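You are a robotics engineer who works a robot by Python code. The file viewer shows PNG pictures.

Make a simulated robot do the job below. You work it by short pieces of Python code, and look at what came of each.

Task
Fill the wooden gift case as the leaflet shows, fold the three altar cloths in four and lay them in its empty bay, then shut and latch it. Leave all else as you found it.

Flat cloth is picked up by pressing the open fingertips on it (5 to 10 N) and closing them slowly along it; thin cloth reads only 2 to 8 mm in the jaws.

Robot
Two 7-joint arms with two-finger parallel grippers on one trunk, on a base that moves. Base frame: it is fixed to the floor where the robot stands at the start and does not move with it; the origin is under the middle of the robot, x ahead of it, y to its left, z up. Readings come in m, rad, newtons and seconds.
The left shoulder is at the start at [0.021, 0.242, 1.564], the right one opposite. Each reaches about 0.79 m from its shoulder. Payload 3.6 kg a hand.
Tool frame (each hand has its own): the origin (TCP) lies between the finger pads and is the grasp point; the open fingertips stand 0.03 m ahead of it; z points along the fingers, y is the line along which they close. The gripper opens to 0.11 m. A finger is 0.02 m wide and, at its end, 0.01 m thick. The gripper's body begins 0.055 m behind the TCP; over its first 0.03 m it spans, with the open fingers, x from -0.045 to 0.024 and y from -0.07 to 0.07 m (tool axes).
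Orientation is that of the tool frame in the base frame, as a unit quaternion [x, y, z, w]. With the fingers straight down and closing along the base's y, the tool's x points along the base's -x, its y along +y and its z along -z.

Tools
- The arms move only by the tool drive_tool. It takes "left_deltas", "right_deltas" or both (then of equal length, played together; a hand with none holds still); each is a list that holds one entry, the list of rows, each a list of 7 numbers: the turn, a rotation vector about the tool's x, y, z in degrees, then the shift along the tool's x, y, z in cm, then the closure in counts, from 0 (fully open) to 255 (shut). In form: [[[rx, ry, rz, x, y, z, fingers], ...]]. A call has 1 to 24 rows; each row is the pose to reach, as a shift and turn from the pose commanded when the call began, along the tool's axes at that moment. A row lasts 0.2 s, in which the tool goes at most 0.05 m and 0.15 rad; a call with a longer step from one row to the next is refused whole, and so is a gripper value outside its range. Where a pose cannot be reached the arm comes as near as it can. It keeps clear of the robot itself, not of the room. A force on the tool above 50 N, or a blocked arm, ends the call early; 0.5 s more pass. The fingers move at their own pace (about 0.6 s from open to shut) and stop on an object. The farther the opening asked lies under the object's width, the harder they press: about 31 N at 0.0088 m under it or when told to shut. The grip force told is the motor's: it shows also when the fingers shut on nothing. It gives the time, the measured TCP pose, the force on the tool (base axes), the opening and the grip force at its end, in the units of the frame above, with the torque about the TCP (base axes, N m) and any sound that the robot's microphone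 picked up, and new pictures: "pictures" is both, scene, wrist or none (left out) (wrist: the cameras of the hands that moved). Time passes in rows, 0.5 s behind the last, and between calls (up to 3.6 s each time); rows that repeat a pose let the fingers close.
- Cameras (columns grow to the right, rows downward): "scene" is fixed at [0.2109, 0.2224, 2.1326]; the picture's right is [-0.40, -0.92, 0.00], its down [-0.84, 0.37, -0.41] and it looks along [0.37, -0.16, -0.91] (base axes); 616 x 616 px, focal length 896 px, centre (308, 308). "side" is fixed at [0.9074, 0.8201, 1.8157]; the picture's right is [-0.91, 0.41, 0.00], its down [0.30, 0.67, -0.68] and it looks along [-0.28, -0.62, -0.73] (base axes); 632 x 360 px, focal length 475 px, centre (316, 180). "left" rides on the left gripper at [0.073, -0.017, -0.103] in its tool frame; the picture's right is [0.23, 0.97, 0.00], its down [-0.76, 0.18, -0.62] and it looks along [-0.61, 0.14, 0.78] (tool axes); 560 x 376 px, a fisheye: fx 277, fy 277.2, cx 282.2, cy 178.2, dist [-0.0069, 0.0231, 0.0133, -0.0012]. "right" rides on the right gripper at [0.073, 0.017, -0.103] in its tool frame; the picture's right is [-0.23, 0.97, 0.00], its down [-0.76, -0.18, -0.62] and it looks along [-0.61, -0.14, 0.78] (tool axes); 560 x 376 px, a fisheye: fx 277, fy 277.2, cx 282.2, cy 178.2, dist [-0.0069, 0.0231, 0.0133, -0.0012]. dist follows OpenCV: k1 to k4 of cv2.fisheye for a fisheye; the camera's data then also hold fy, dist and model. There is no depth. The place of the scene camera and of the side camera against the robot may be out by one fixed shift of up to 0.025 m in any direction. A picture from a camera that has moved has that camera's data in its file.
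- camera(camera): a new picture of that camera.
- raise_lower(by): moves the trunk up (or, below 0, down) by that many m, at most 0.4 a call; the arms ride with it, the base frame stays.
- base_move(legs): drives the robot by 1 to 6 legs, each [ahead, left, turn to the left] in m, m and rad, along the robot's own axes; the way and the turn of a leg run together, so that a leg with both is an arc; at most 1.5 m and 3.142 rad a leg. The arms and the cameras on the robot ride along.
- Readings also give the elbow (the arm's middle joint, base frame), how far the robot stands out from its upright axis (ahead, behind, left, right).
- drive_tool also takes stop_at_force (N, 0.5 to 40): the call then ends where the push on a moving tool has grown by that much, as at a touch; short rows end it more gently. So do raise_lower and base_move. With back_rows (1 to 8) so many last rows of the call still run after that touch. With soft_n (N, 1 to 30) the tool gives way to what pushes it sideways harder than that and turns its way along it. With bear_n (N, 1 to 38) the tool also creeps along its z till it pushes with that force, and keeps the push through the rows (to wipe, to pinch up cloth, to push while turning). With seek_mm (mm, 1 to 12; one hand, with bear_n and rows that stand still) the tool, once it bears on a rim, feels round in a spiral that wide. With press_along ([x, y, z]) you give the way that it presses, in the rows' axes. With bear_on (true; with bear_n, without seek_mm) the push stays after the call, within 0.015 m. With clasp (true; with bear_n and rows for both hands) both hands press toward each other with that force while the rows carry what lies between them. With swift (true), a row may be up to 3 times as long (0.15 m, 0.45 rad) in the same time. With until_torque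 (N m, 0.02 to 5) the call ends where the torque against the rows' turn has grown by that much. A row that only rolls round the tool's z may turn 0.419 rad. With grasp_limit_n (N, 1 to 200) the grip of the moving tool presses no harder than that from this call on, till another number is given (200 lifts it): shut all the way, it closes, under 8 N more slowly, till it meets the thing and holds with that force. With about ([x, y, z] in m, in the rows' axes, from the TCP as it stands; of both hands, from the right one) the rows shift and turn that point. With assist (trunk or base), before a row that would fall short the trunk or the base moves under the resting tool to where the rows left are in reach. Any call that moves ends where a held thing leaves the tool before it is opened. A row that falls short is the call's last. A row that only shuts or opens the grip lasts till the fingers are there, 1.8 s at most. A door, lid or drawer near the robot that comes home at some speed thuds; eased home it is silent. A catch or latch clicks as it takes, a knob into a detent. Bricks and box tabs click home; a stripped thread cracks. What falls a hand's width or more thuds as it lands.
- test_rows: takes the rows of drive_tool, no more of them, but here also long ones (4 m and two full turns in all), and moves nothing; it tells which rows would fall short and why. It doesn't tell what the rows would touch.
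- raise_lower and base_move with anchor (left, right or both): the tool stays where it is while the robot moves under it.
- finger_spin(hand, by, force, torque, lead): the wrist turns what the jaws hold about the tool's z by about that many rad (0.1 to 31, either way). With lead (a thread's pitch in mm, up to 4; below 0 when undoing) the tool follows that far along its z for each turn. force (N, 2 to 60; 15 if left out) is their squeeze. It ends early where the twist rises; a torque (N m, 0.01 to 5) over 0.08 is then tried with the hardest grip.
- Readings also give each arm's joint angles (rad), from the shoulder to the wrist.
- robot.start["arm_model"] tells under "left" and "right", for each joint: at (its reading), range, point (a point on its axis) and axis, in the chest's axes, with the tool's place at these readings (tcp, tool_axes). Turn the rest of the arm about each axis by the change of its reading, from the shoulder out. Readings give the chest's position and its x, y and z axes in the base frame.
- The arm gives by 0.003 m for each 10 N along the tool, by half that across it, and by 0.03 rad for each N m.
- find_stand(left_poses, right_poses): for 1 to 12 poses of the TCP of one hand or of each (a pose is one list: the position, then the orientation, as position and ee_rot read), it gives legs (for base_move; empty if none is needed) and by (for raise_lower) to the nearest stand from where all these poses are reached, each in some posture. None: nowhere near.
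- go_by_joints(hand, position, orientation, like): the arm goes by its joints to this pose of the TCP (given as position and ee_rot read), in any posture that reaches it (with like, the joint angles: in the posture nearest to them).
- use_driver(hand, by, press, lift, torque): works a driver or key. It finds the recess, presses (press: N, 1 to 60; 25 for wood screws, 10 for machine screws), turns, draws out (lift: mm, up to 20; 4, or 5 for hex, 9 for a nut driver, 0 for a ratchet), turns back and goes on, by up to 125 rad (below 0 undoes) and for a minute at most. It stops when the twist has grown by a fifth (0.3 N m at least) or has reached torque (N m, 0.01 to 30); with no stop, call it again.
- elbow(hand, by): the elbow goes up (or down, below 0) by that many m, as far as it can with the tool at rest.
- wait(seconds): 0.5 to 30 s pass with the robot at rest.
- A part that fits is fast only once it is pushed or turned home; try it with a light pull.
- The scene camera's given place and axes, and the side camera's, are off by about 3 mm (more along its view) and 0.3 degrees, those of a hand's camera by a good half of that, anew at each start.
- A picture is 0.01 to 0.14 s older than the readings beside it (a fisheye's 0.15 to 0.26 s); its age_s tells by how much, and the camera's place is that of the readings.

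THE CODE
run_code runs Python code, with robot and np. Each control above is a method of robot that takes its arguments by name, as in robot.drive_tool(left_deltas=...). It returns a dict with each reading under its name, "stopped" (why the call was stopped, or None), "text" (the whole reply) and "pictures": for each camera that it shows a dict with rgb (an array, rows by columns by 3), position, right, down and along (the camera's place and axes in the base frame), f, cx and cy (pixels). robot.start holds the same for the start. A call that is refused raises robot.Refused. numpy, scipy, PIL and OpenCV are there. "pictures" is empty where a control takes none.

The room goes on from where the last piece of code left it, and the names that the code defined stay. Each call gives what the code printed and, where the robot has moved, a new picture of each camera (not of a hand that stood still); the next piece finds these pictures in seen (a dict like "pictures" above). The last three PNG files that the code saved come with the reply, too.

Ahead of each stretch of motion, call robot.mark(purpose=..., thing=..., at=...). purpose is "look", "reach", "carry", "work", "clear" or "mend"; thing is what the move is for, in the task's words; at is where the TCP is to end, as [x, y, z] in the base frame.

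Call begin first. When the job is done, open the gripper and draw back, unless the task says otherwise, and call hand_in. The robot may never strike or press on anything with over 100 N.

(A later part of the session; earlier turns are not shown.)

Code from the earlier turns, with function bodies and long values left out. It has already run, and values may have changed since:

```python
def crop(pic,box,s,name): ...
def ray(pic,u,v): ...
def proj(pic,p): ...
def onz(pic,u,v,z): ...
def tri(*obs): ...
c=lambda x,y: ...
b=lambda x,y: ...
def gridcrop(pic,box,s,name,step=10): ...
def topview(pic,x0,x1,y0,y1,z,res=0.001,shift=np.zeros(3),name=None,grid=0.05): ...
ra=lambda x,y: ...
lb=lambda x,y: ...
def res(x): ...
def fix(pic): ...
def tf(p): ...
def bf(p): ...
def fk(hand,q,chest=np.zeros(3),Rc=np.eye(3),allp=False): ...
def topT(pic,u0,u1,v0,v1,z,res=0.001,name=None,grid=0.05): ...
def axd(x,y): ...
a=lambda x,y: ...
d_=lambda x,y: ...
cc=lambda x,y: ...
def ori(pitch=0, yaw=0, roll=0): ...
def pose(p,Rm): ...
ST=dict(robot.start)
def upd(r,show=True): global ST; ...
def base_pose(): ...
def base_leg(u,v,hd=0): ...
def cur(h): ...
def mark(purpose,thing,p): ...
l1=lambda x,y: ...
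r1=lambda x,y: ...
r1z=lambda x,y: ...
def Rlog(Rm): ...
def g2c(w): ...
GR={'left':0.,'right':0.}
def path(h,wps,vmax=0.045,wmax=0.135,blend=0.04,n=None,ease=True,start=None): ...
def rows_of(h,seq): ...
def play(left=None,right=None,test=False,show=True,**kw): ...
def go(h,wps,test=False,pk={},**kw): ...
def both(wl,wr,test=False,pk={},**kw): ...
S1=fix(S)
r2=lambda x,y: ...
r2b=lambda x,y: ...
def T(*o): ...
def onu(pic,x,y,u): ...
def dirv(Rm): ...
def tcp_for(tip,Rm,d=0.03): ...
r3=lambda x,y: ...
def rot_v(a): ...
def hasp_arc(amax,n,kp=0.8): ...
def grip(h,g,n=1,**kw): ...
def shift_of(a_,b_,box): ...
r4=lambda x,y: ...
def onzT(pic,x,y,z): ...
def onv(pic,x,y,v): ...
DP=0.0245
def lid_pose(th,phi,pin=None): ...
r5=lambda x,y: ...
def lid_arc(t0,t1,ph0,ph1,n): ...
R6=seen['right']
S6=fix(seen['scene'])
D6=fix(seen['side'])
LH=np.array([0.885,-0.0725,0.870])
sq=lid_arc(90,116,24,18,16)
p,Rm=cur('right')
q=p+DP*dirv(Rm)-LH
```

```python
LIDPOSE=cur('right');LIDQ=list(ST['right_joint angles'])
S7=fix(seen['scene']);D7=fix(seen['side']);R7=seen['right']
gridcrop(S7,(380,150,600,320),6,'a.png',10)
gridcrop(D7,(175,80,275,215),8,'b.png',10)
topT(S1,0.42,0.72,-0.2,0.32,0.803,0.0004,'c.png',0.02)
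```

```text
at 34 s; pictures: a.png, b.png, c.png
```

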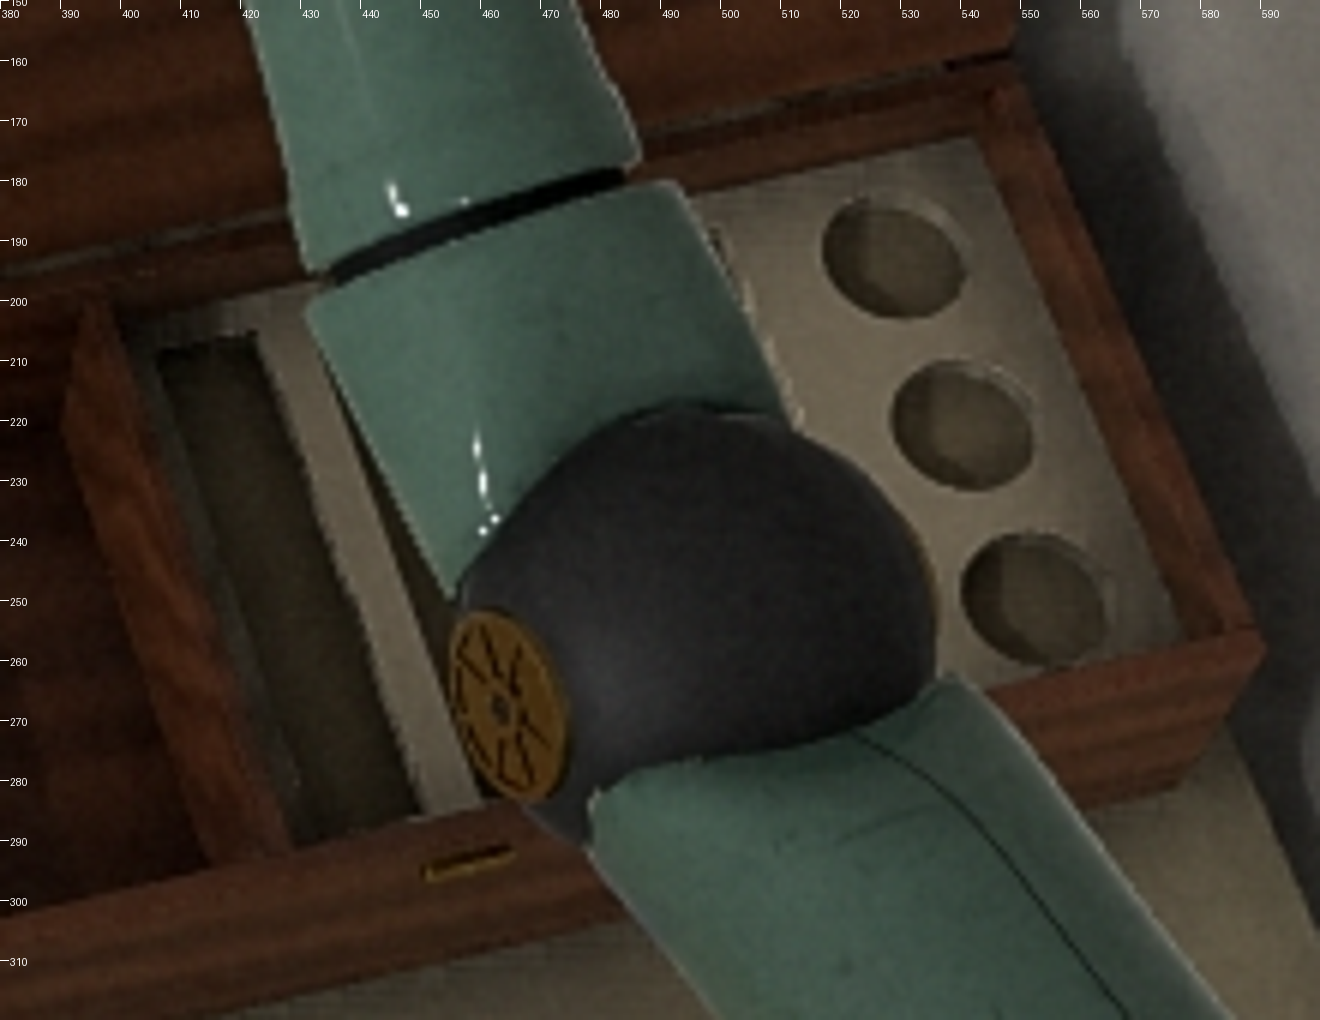

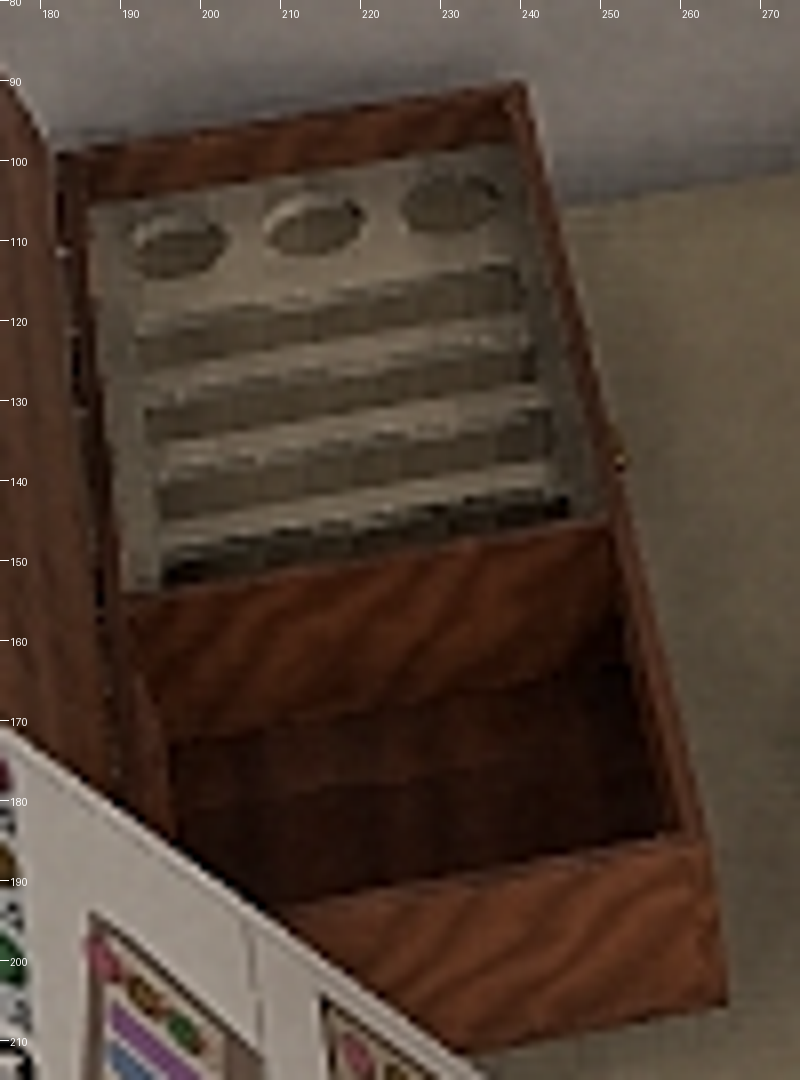

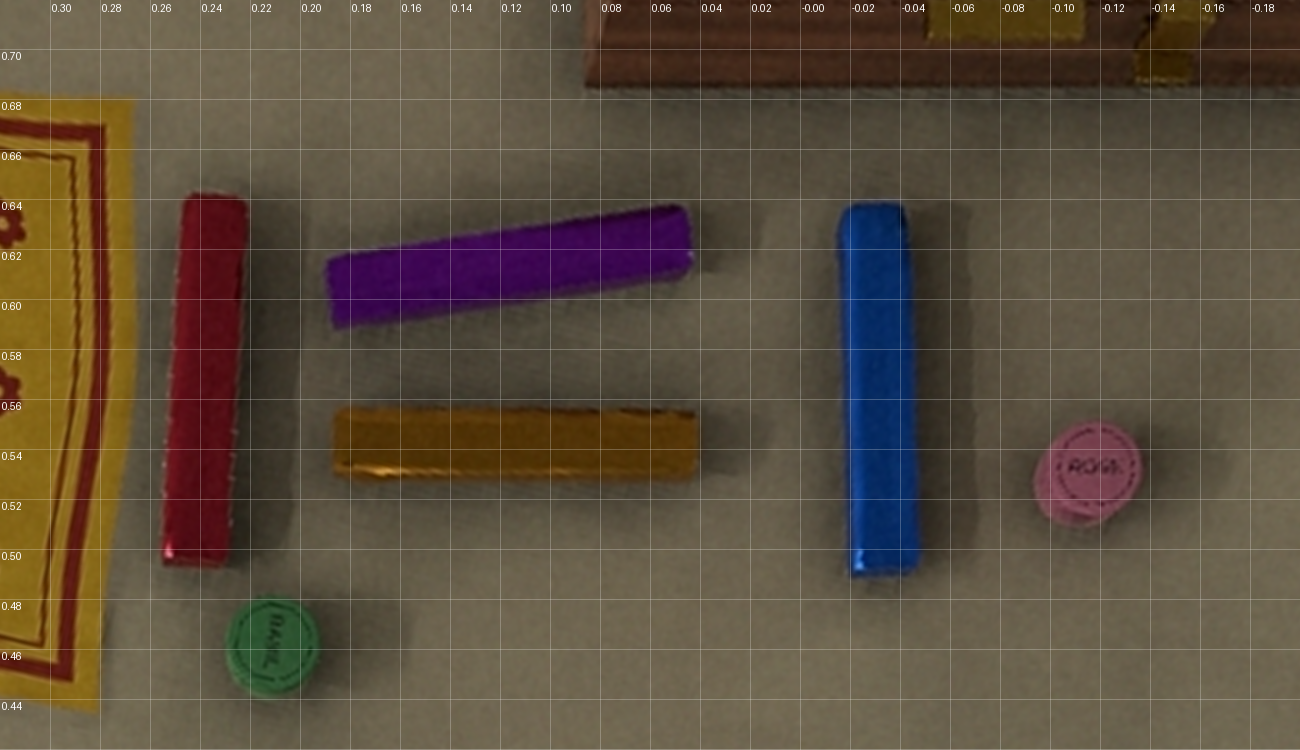

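```python
s7=lambda x,y:(S7,380+x/6,150+y/6)
d7=lambda x,y:(D7,175+x/8,80+y/8)
r6=lambda x,y:(R6,x/3,y/3)
for a_,b_,c_ in[((897,254),(180,245),(311,272)),((963,424),(315,223),(226,212)),((1036,598),(451,201),(126,141))]:
    print(T(s7(*a_),d7(*b_)),T(s7(*a_),r6(*c_)),T(s7(*a_),d7(*b_),r6(*c_)))
print('tray corner',T(s7(975,138),d7(90,205)),T(s7(975,138),r6(300,322)))
print('rim corner',T(s7(1264,640),d7(524,82)))
print('divider',T(s7(97,290),d7(125,597)),T(s7(280,850),d7(608,523)))
ims=[topT(p,0.68,0.90,-0.38,0.10,0.838,0.0004,None,0.02) for p in(S7,D7,R6)]
for i,n in zip(ims,'abc'):i.save(n+'.png')
```

```text
(array([ 0.8404, -0.3063,  0.8403]), [0.0032, 0.0032]) (array([ 0.8351, -0.3051,  0.8513]), [0.0033, 0.0033]) (array([ 0.8391, -0.308 ,  0.8427]), [0.0033, 0.0052, 0.0057])
(array([ 0.7864, -0.3055,  0.8405]), [0.0024, 0.0024]) (array([ 0.7788, -0.3016,  0.855 ]), [0.003, 0.003]) (array([ 0.7846, -0.3072,  0.8432]), [0.0031, 0.0047, 0.006])
(array([ 0.7317, -0.306 ,  0.8404]), [0.0022, 0.0022]) (array([ 0.7251, -0.3005,  0.8564]), [0.0017, 0.0017]) (array([ 0.73  , -0.3065,  0.8442]), [0.0023, 0.0048, 0.0055])
tray corner (array([ 0.8725, -0.3416,  0.8388]), [0.0019, 0.0019]) (array([ 0.8635, -0.3386,  0.8523]), [0.0042, 0.0042])
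rim corner (array([ 0.6945, -0.349 ,  0.8623]), [0.0036, 0.0036])
divider (array([ 0.8741, -0.0856,  0.8597]), [0.0022, 0.0022]) (array([ 0.7027, -0.0835,  0.8578]), [0.0029, 0.0029])
at 34 s; pictures: a.png, b.png, c.png
```

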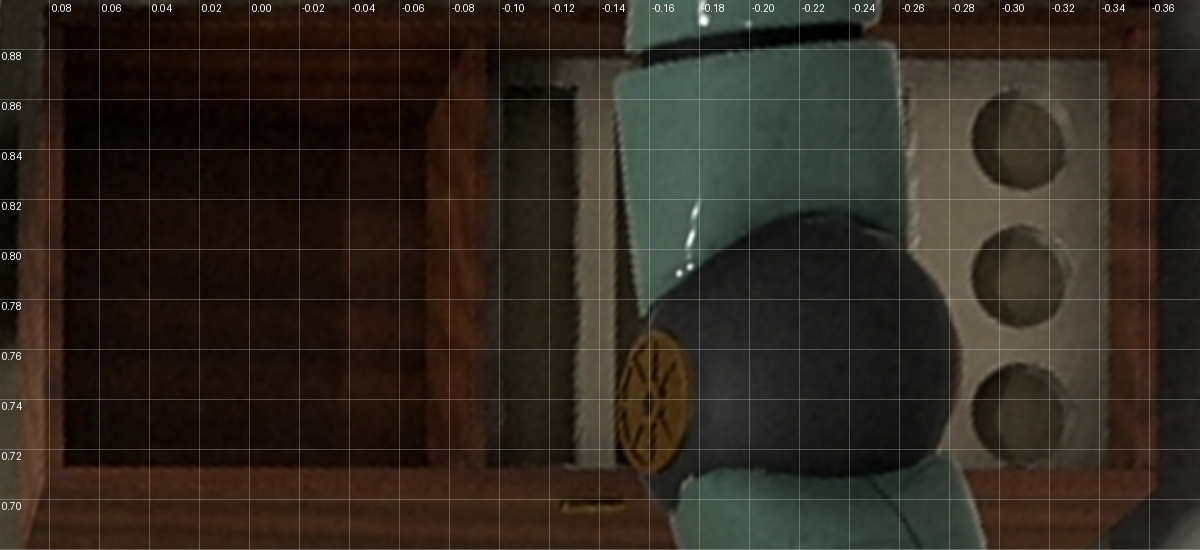

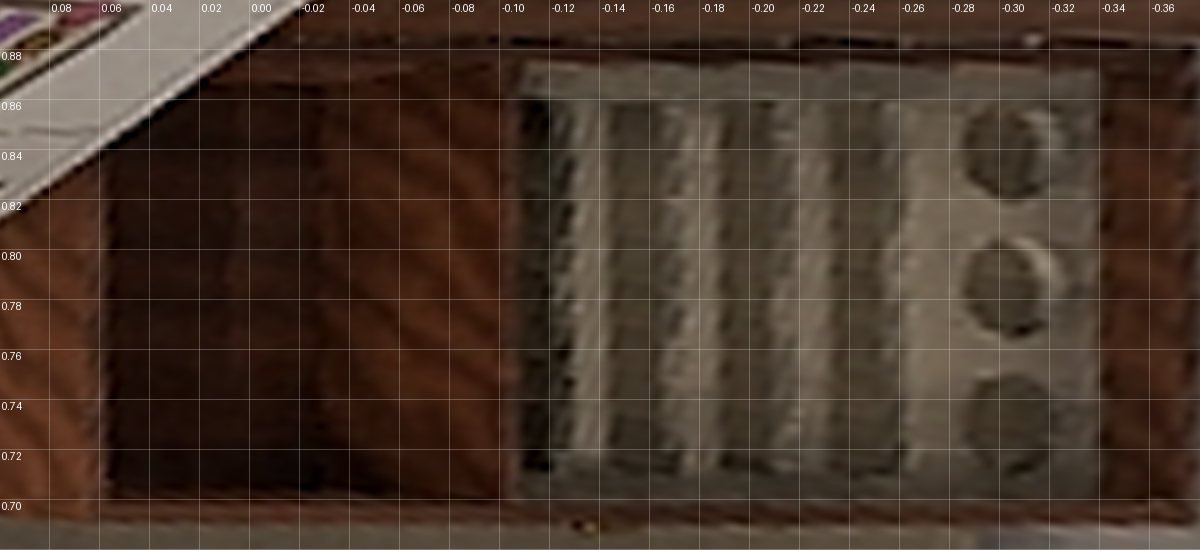

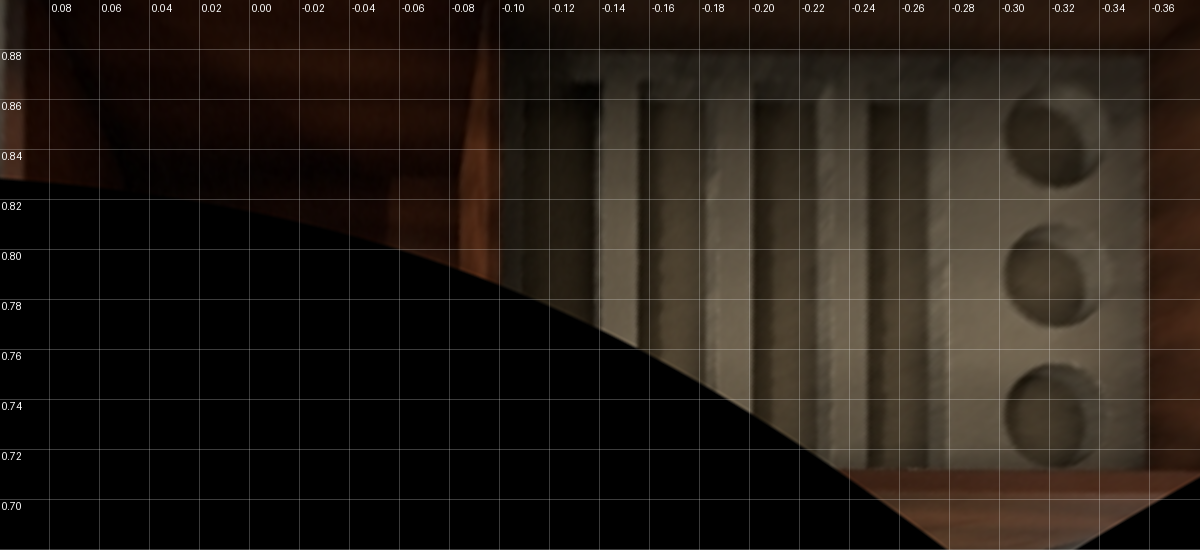

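```python
p,Rm=cur('right');dz=dirv(Rm)
mark('clear','lid of the gift case',p-0.03*dz)
grip('right',g2c(0.074))
Rs=ori(10,-2)
Ph=np.array([0.560,-0.037,0.875])
wp=[(p-0.035*dz,Rm,g2c(0.074)),([0.80,-0.06,1.10],ori(25),g2c(0.07)),([0.62,-0.04,0.96],ori(14,-2),g2c(0.055)),(Ph,Rs,g2c(0.05))]
r=go('right',wp,test=True)
if 'every row' in r['text']:
    mark('reach','blue stick',Ph)
    go('right',wp)
    R8=robot.camera(camera='right')['pictures']['right']
    topT(R8,0.46,0.70,-0.16,0.10,0.803,0.00025,'a.png',0.02)
```

```text
t 34.5 stopped: None
  > right joints allow a turn about the tool's z of: [0.524, -5.76]
  left P [0.5438 0.4304 0.9422] dir [ 0.36  0.   -0.93] F [-0.2 -0.1 -0.2] w 0.11 gf 0.0 elb [0.25 0.62 1.14] q [-0.51  1.21  0.19  2.51  1.22 -1.55  1.28]
  right P [ 0.9381 -0.0704  1.0854] dir [ 0.35  0.   -0.94] F [-0.1 -0.1 -0.2] w 0.074 gf 0.1 elb [ 0.6  -0.1   1.18] q [ 1.38 -0.2   0.13  0.69  2.27  1.96  2.58]
every row is in reach
t 37.9 stopped: None
  > right joints allow a turn about the tool's z of: [0.524, -6.283]
  left P [0.5438 0.4304 0.9421] dir [ 0.36  0.   -0.93] F [-0.   0.1 -0.7] w 0.11 gf 0.0 elb [0.25 0.62 1.14] q [-0.51  1.21  0.19  2.51  1.22 -1.54  1.28]
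  right P [ 0.5593 -0.0388  0.8755] dir [ 0.18 -0.   -0.98] F [-0.4  0.4 -0.5] w 0.0488 gf 0.0 elb [ 0.33 -0.21  0.94] q [ 0.16  0.23 -0.63  2.23  2.15  2.66  2.77]
at 38 s; pictures: scene, right, side, a.png
```

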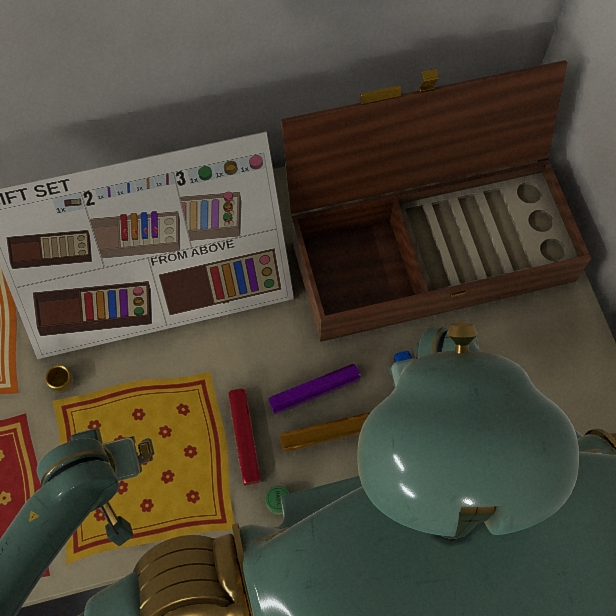

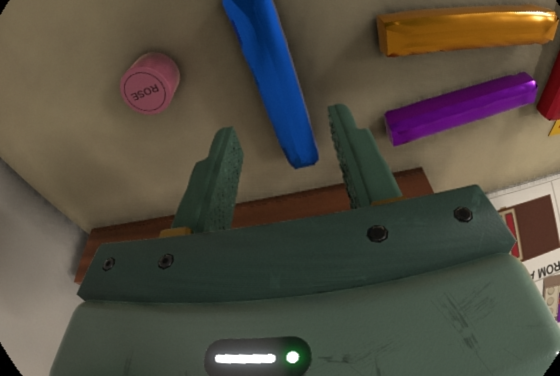

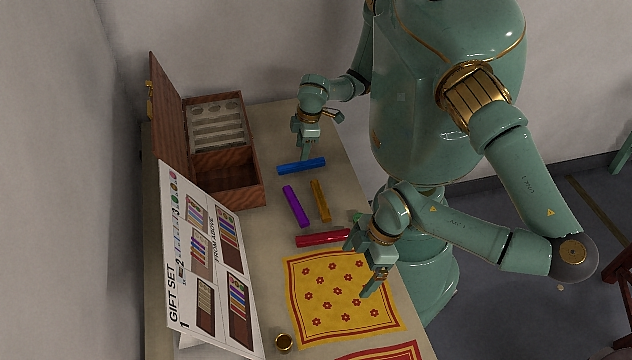

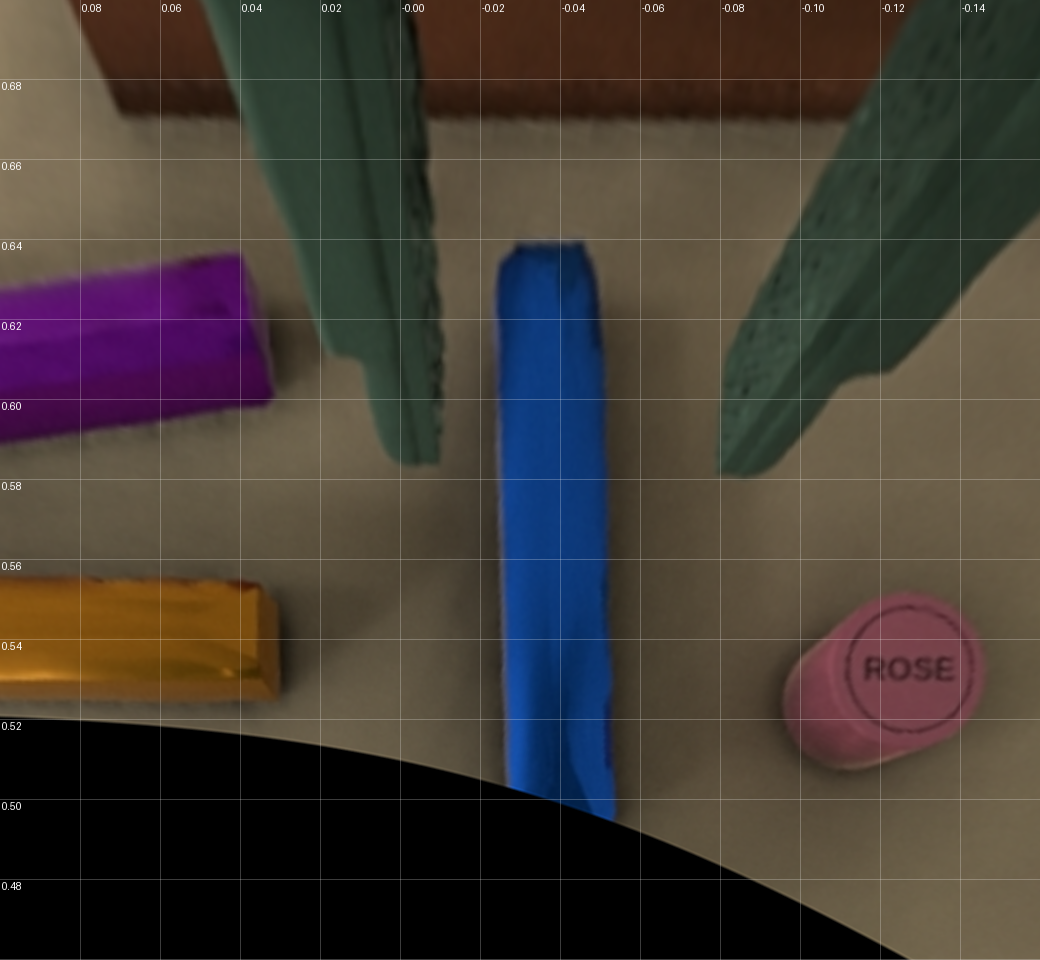

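```python
Rs=ori(10,1.5);Pg=tcp_for([0.566,-0.0387,0.7915],Rs)
mark('reach','blue stick',Pg)
go('right',[(Pg+[0,0,0.02],Rs,g2c(0.042)),(Pg,Rs,g2c(0.036))],pk=dict(vmax=0.025))
grip('right',255,grasp_limit_n=18)
G_blue=cur('right')
R9=robot.camera(camera='right')['pictures']['right']
topT(R9,0.46,0.70,-0.16,0.10,0.803,0.00025,'a.png',0.02)
```

```text
t 39.5 stopped: None
  > right joints allow a turn about the tool's z of: [0.0, -6.283]
  left P [0.5437 0.4304 0.9421] dir [ 0.36  0.   -0.93] F [ 0.1  0.2 -0.5] w 0.11 gf 0.1 elb [0.25 0.62 1.14] q [-0.52  1.21  0.2   2.51  1.22 -1.55  1.28]
  right P [ 0.5608 -0.0385  0.8207] dir [ 0.17  0.   -0.99] F [-0.4  0.  -0.4] w 0.0356 gf 0.1 elb [ 0.27 -0.14  0.93] q [-0.06 -0.02 -0.41  2.09  2.19  2.24  2.67]
t 40.5 stopped: None
  > right joints allow a turn about the tool's z of: [0.0, -6.283]
  left P [0.5437 0.4305 0.9421] dir [ 0.36  0.   -0.93] F [-0.   0.2 -0.2] w 0.11 gf 0.0 elb [0.25 0.62 1.14] q [-0.52  1.21  0.2   2.51  1.22 -1.54  1.28]
  right P [ 0.5611 -0.0386  0.8214] dir [ 0.17  0.   -0.99] F [-0.   0.7  0.5] w 0.0272 gf 18.2 elb [ 0.27 -0.14  0.93] q [-0.06 -0.02 -0.41  2.09  2.19  2.24  2.67]
at 41 s; pictures: scene, right, side, a.png
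```

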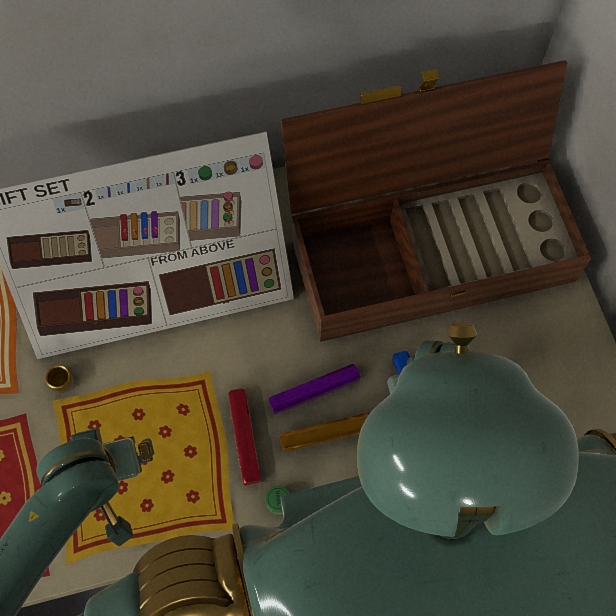

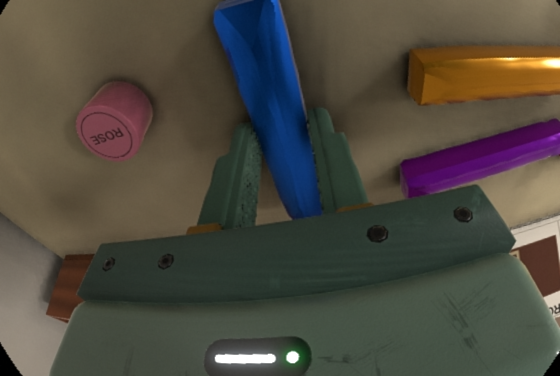

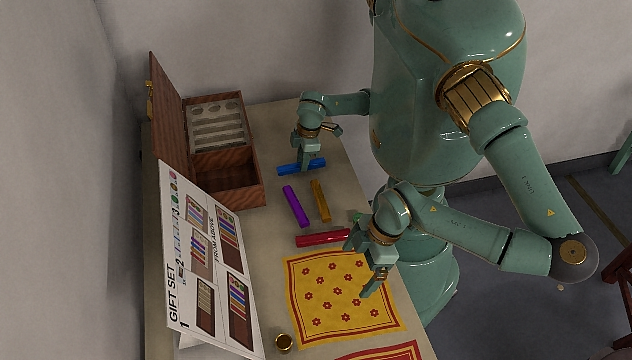

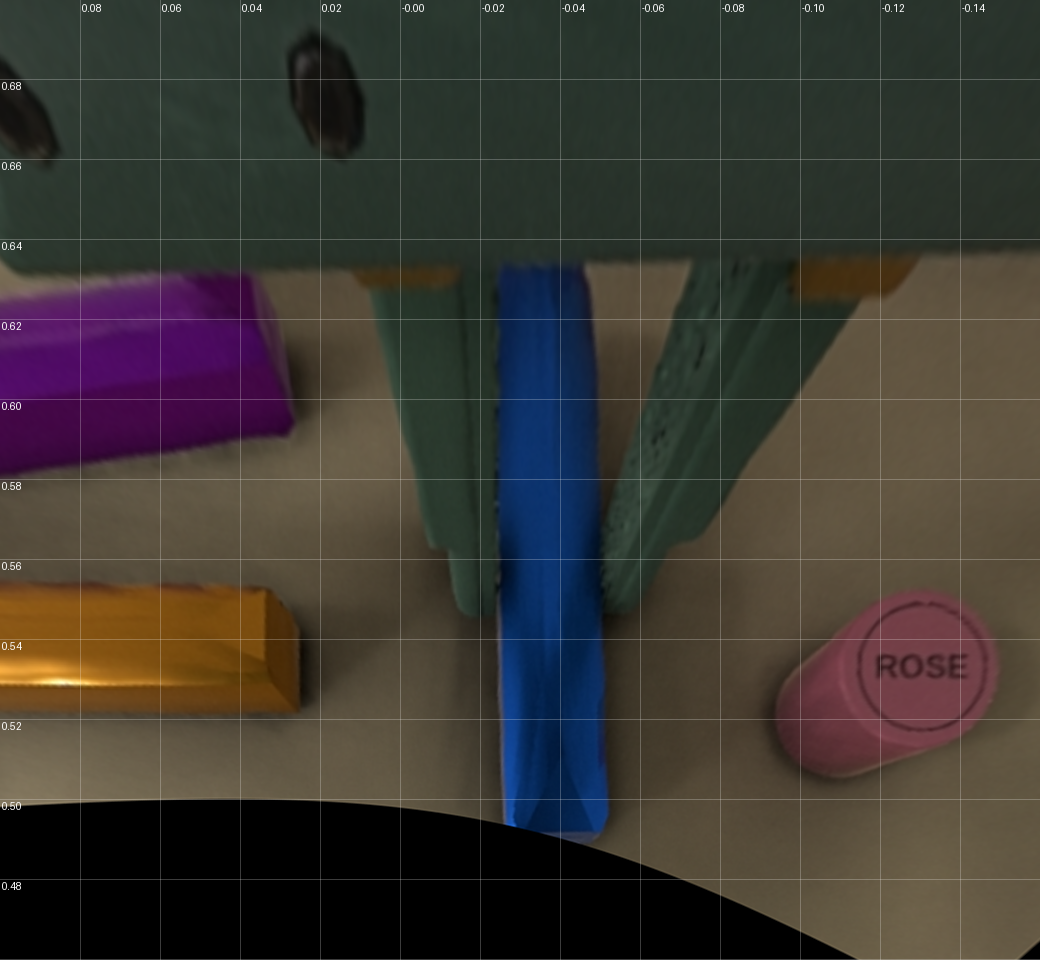

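```python
Rs0=ori(10,0)
Ph=np.array([0.785,-0.2115,0.905])
wp=[([0.575,-0.05,0.935],Rs0),([0.76,-0.20,0.94],Rs0),(Ph,Rs0)]
r=go('right',wp,test=True)
if 'every row' in r['text']:
    mark('carry','blue stick',[0.785,-0.2115,0.875])
    go('right',wp,pk=dict(vmax=0.04,blend=0.03))
    R10=robot.camera(camera='right')['pictures']['right']
    topT(R10,0.68,0.90,-0.38,-0.06,0.843,0.00025,'a.png',0.02)
    topT(fix(seen['scene']),0.68,0.90,-0.38,-0.06,0.840,0.00025,'b.png',0.02)
```

```text
every row is in reach
t 44.2 stopped: None
  > right joints allow a turn about the tool's z of: [1.047, -5.585]
  left P [0.5439 0.4304 0.9421] dir [ 0.36  0.   -0.93] F [ 0.1  0.1 -0.4] w 0.11 gf 0.1 elb [0.25 0.62 1.14] q [-0.51  1.21  0.19  2.5   1.22 -1.54  1.28]
  right P [ 0.785  -0.2115  0.9059] dir [ 0.17 -0.   -0.99] F [-0.3  0.  -0.5] w 0.0272 gf 17.8 elb [ 0.48 -0.22  1.  ] q [ 0.65  0.2  -0.07  1.48  2.49  2.33  2.33]
at 44 s; pictures: scene, right, side, a.png, b.png
```

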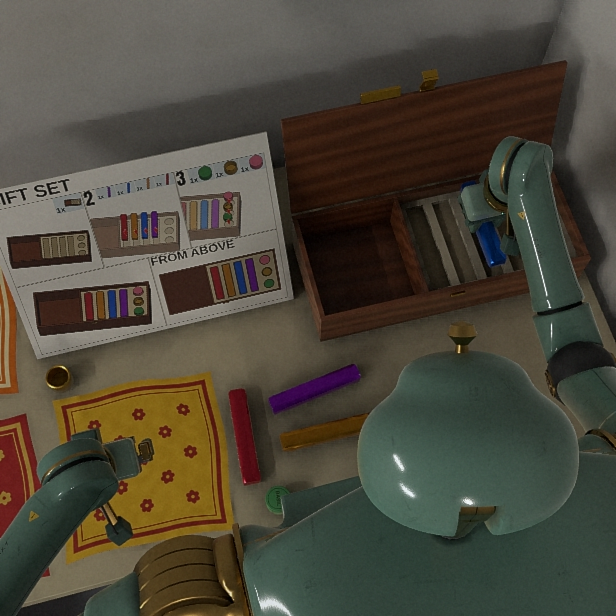

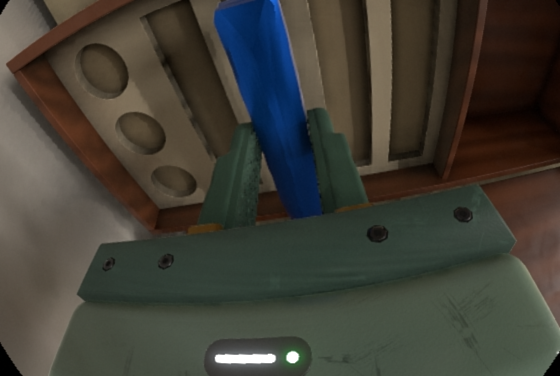

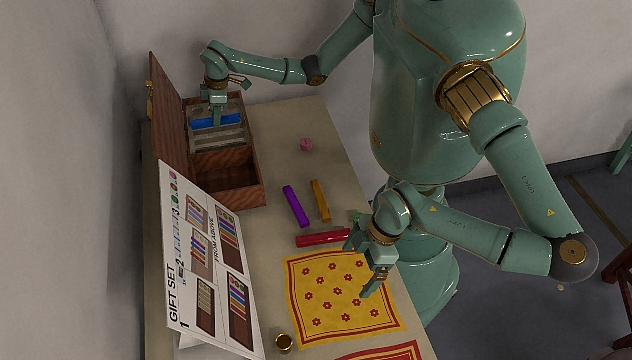

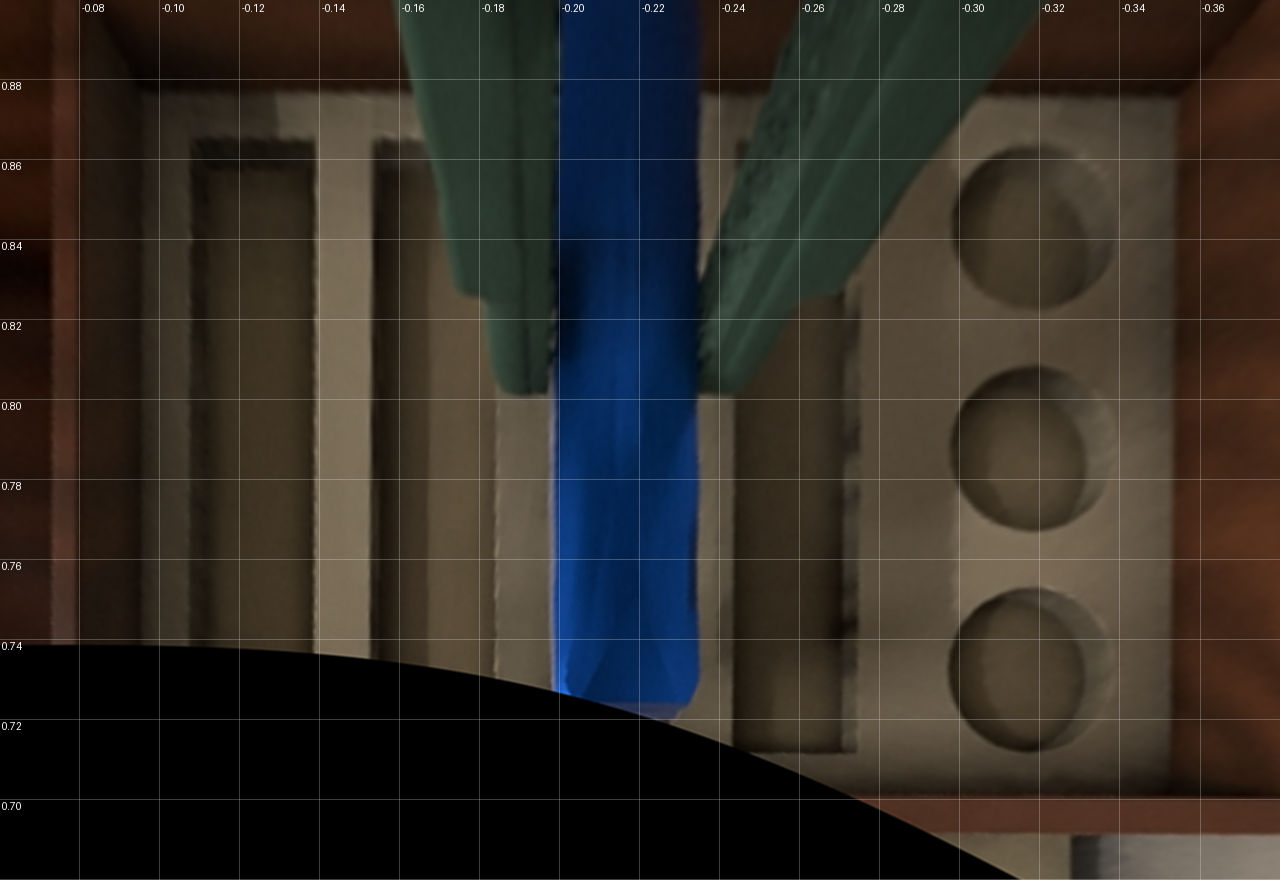

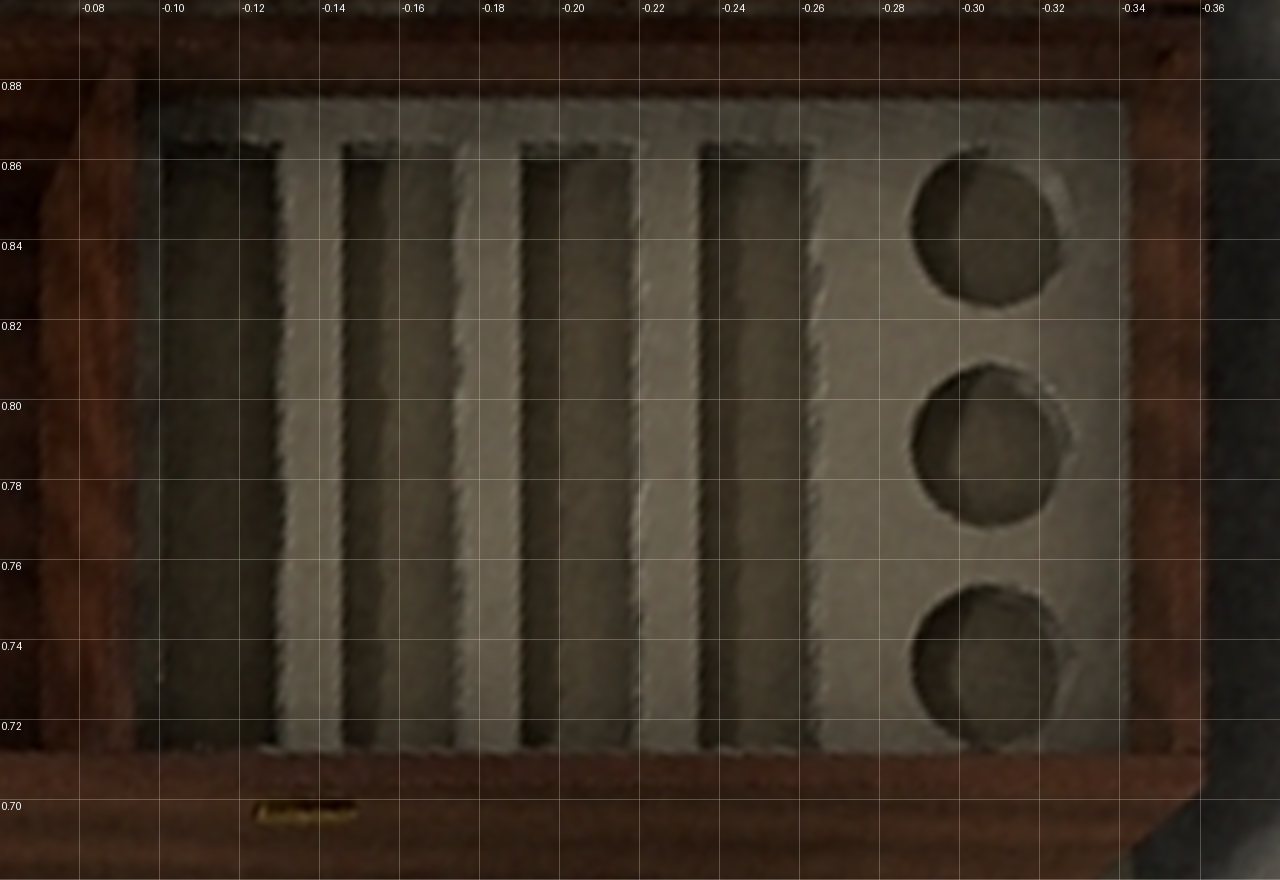

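```python
Rs0=ori(10,0.3)
def down(h,p,Rm,z0,z1,f=3,step=0.004,**kw):
    g=GR[h];sq=[(np.array([p[0],p[1],z]),Rm,g) for z in np.arange(z0,z1-1e-6,-step)]
    return play(**{h:sq},stop_at_force=f,**kw)
down('right',[0.783,-0.2147],Rs0,0.897,0.873)
```

```text
t 46.6 stopped: stopped in row 7 (right hand): the force on the tool changed by as much as was asked; the commanded pose now lies on the row's line, as far along as the tool got
  > right joints allow a turn about the tool's z of: [1.047, -5.585]
  > stopped in row 7 (right hand): the force on the tool changed by as much as was asked; the commanded pose now lies on the row's line, as far along as the tool got
  left P [0.5438 0.4304 0.9422] dir [ 0.36  0.   -0.93] F [ 0.2 -0.3 -0.4] w 0.11 gf 0.0 elb [0.25 0.62 1.14] q [-0.51  1.21  0.19  2.51  1.22 -1.54  1.28]
  right P [ 0.7834 -0.2142  0.8751] dir [ 0.17 -0.   -0.99] F [-0.2  0.4 -0.4] w 0.0272 gf 18.1 elb [ 0.47 -0.2   0.99] q [0.61 0.11 0.04 1.42 2.45 2.21 2.3 ]
at 47 s; pictures: scene, right, side
```

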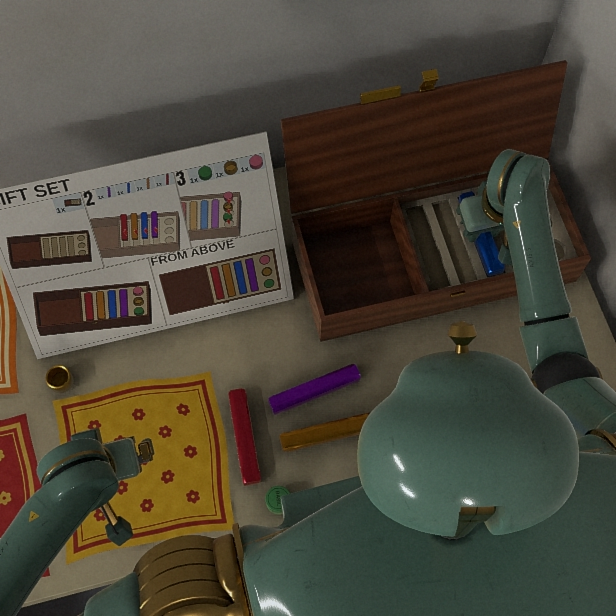

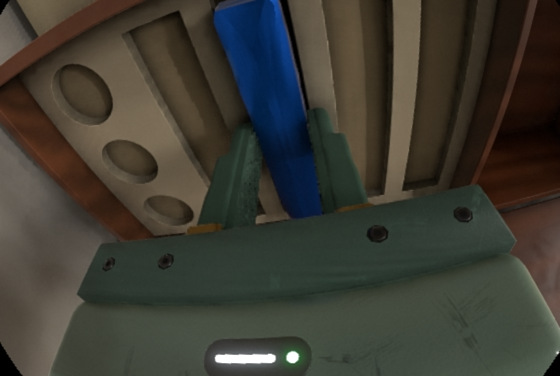

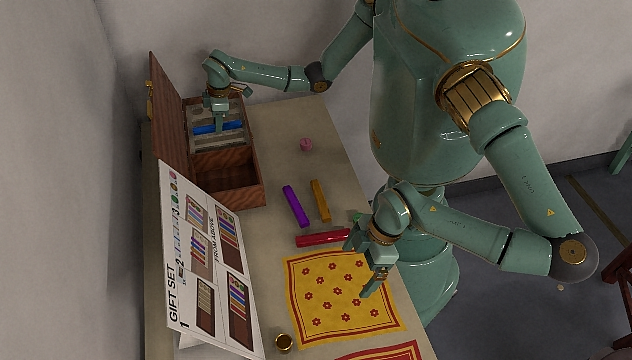

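```python
R11=seen['right']
topT(R11,0.68,0.90,-0.38,-0.06,0.843,0.00025,'a.png',0.02)
p,Rm=cur('right')
Rp=ori(10,99.0);Ph=tcp_for([0.613,0.110,0.845],Rp);print(Ph)
wp=[(p+[0,0,0.055],Rm,g2c(0.034)),([0.68,-0.05,0.95],ori(10,50),g2c(0.045)),(Ph+[0,0,0.04],Rp,g2c(0.045)),(Ph,Rp)]
r=go('right',wp,test=True)
```

```text
[0.6138 0.1049 0.8745]
every row is in reach
at 47 s; pictures: scene, side, a.png
```

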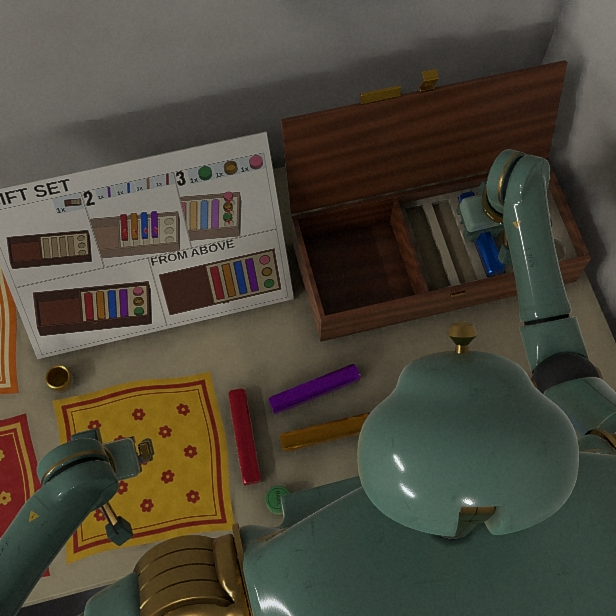

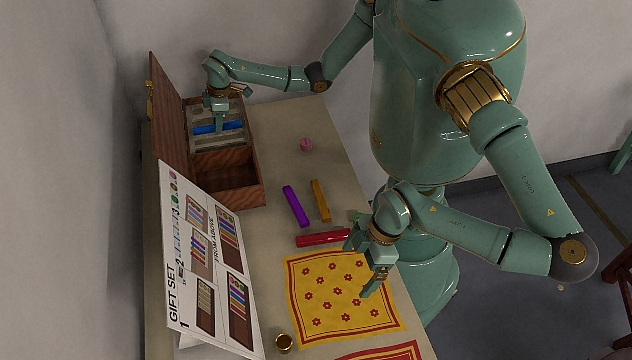

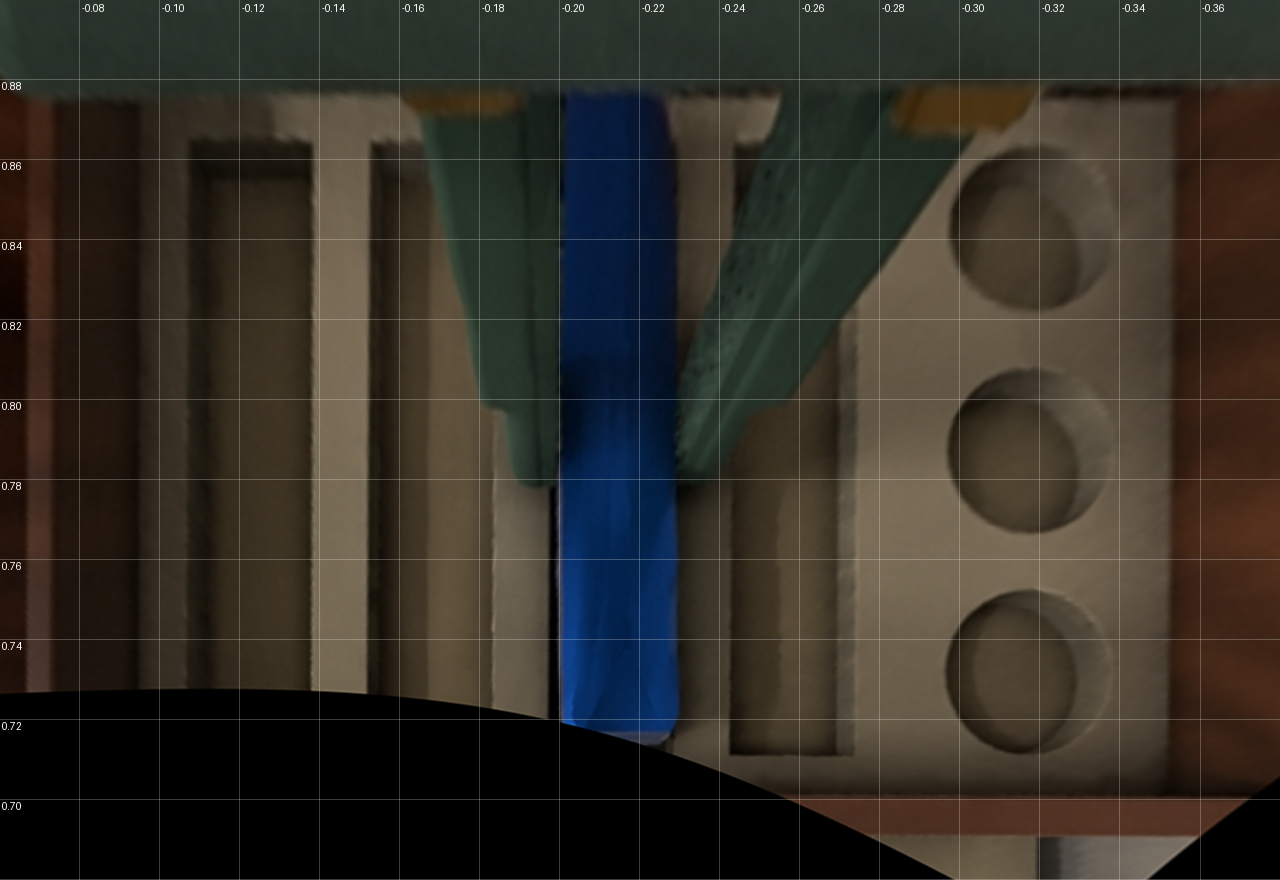

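```python
mark('clear','blue stick',p+[0,0,0.055])
grip('right',g2c(0.034))
Rp=ori(10,98.4);Ph=tcp_for([0.613,0.109,0.842],Rp)
wp=[(p+[0,0,0.06],Rm,g2c(0.034)),([0.68,-0.05,0.95],ori(10,50),g2c(0.045)),(Ph+[0,0,0.045],Rp,g2c(0.045)),(Ph,Rp)]
mark('reach','purple stick',Ph)
go('right',wp,pk=dict(blend=0.03))
R12=robot.camera(camera='right')['pictures']['right']
topT(R12,0.48,0.70,0.0,0.30,0.803,0.00025,'a.png',0.02)
gridcrop(fix(seen['scene']),(380,150,600,320),5,'b.png',10)
```

```text
t 47.1 stopped: None
  > right joints allow a turn about the tool's z of: [1.047, -5.585]
  left P [0.5439 0.4304 0.9421] dir [ 0.36  0.   -0.93] F [ 0.2 -0.1 -0.3] w 0.11 gf 0.1 elb [0.25 0.62 1.14] q [-0.51  1.21  0.19  2.51  1.22 -1.54  1.28]
  right P [ 0.7827 -0.2146  0.8745] dir [ 0.17 -0.   -0.99] F [-0.1  0.2 -0.3] w 0.034 gf 0.2 elb [ 0.47 -0.2   0.99] q [0.61 0.11 0.04 1.42 2.45 2.21 2.3 ]
t 50.9 stopped: None
  > right joints allow a turn about the tool's z of: [0.524, -4.538]
  left P [0.5437 0.4305 0.9421] dir [ 0.36  0.   -0.93] F [ 0.3 -0.1 -0.4] w 0.11 gf 0.1 elb [0.25 0.62 1.14] q [-0.51  1.21  0.19  2.5   1.22 -1.54  1.28]
  right P [0.6154 0.1048 0.8717] dir [-0.02  0.18 -0.98] F [-0.5  0.4 -0.4] w 0.044 gf 0.0 elb [ 0.43 -0.12  0.96] q [ 0.47 -0.06 -0.72  1.71  2.56  2.44  1.35]
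at 51 s; pictures: scene, right, side, a.png, b.png
```

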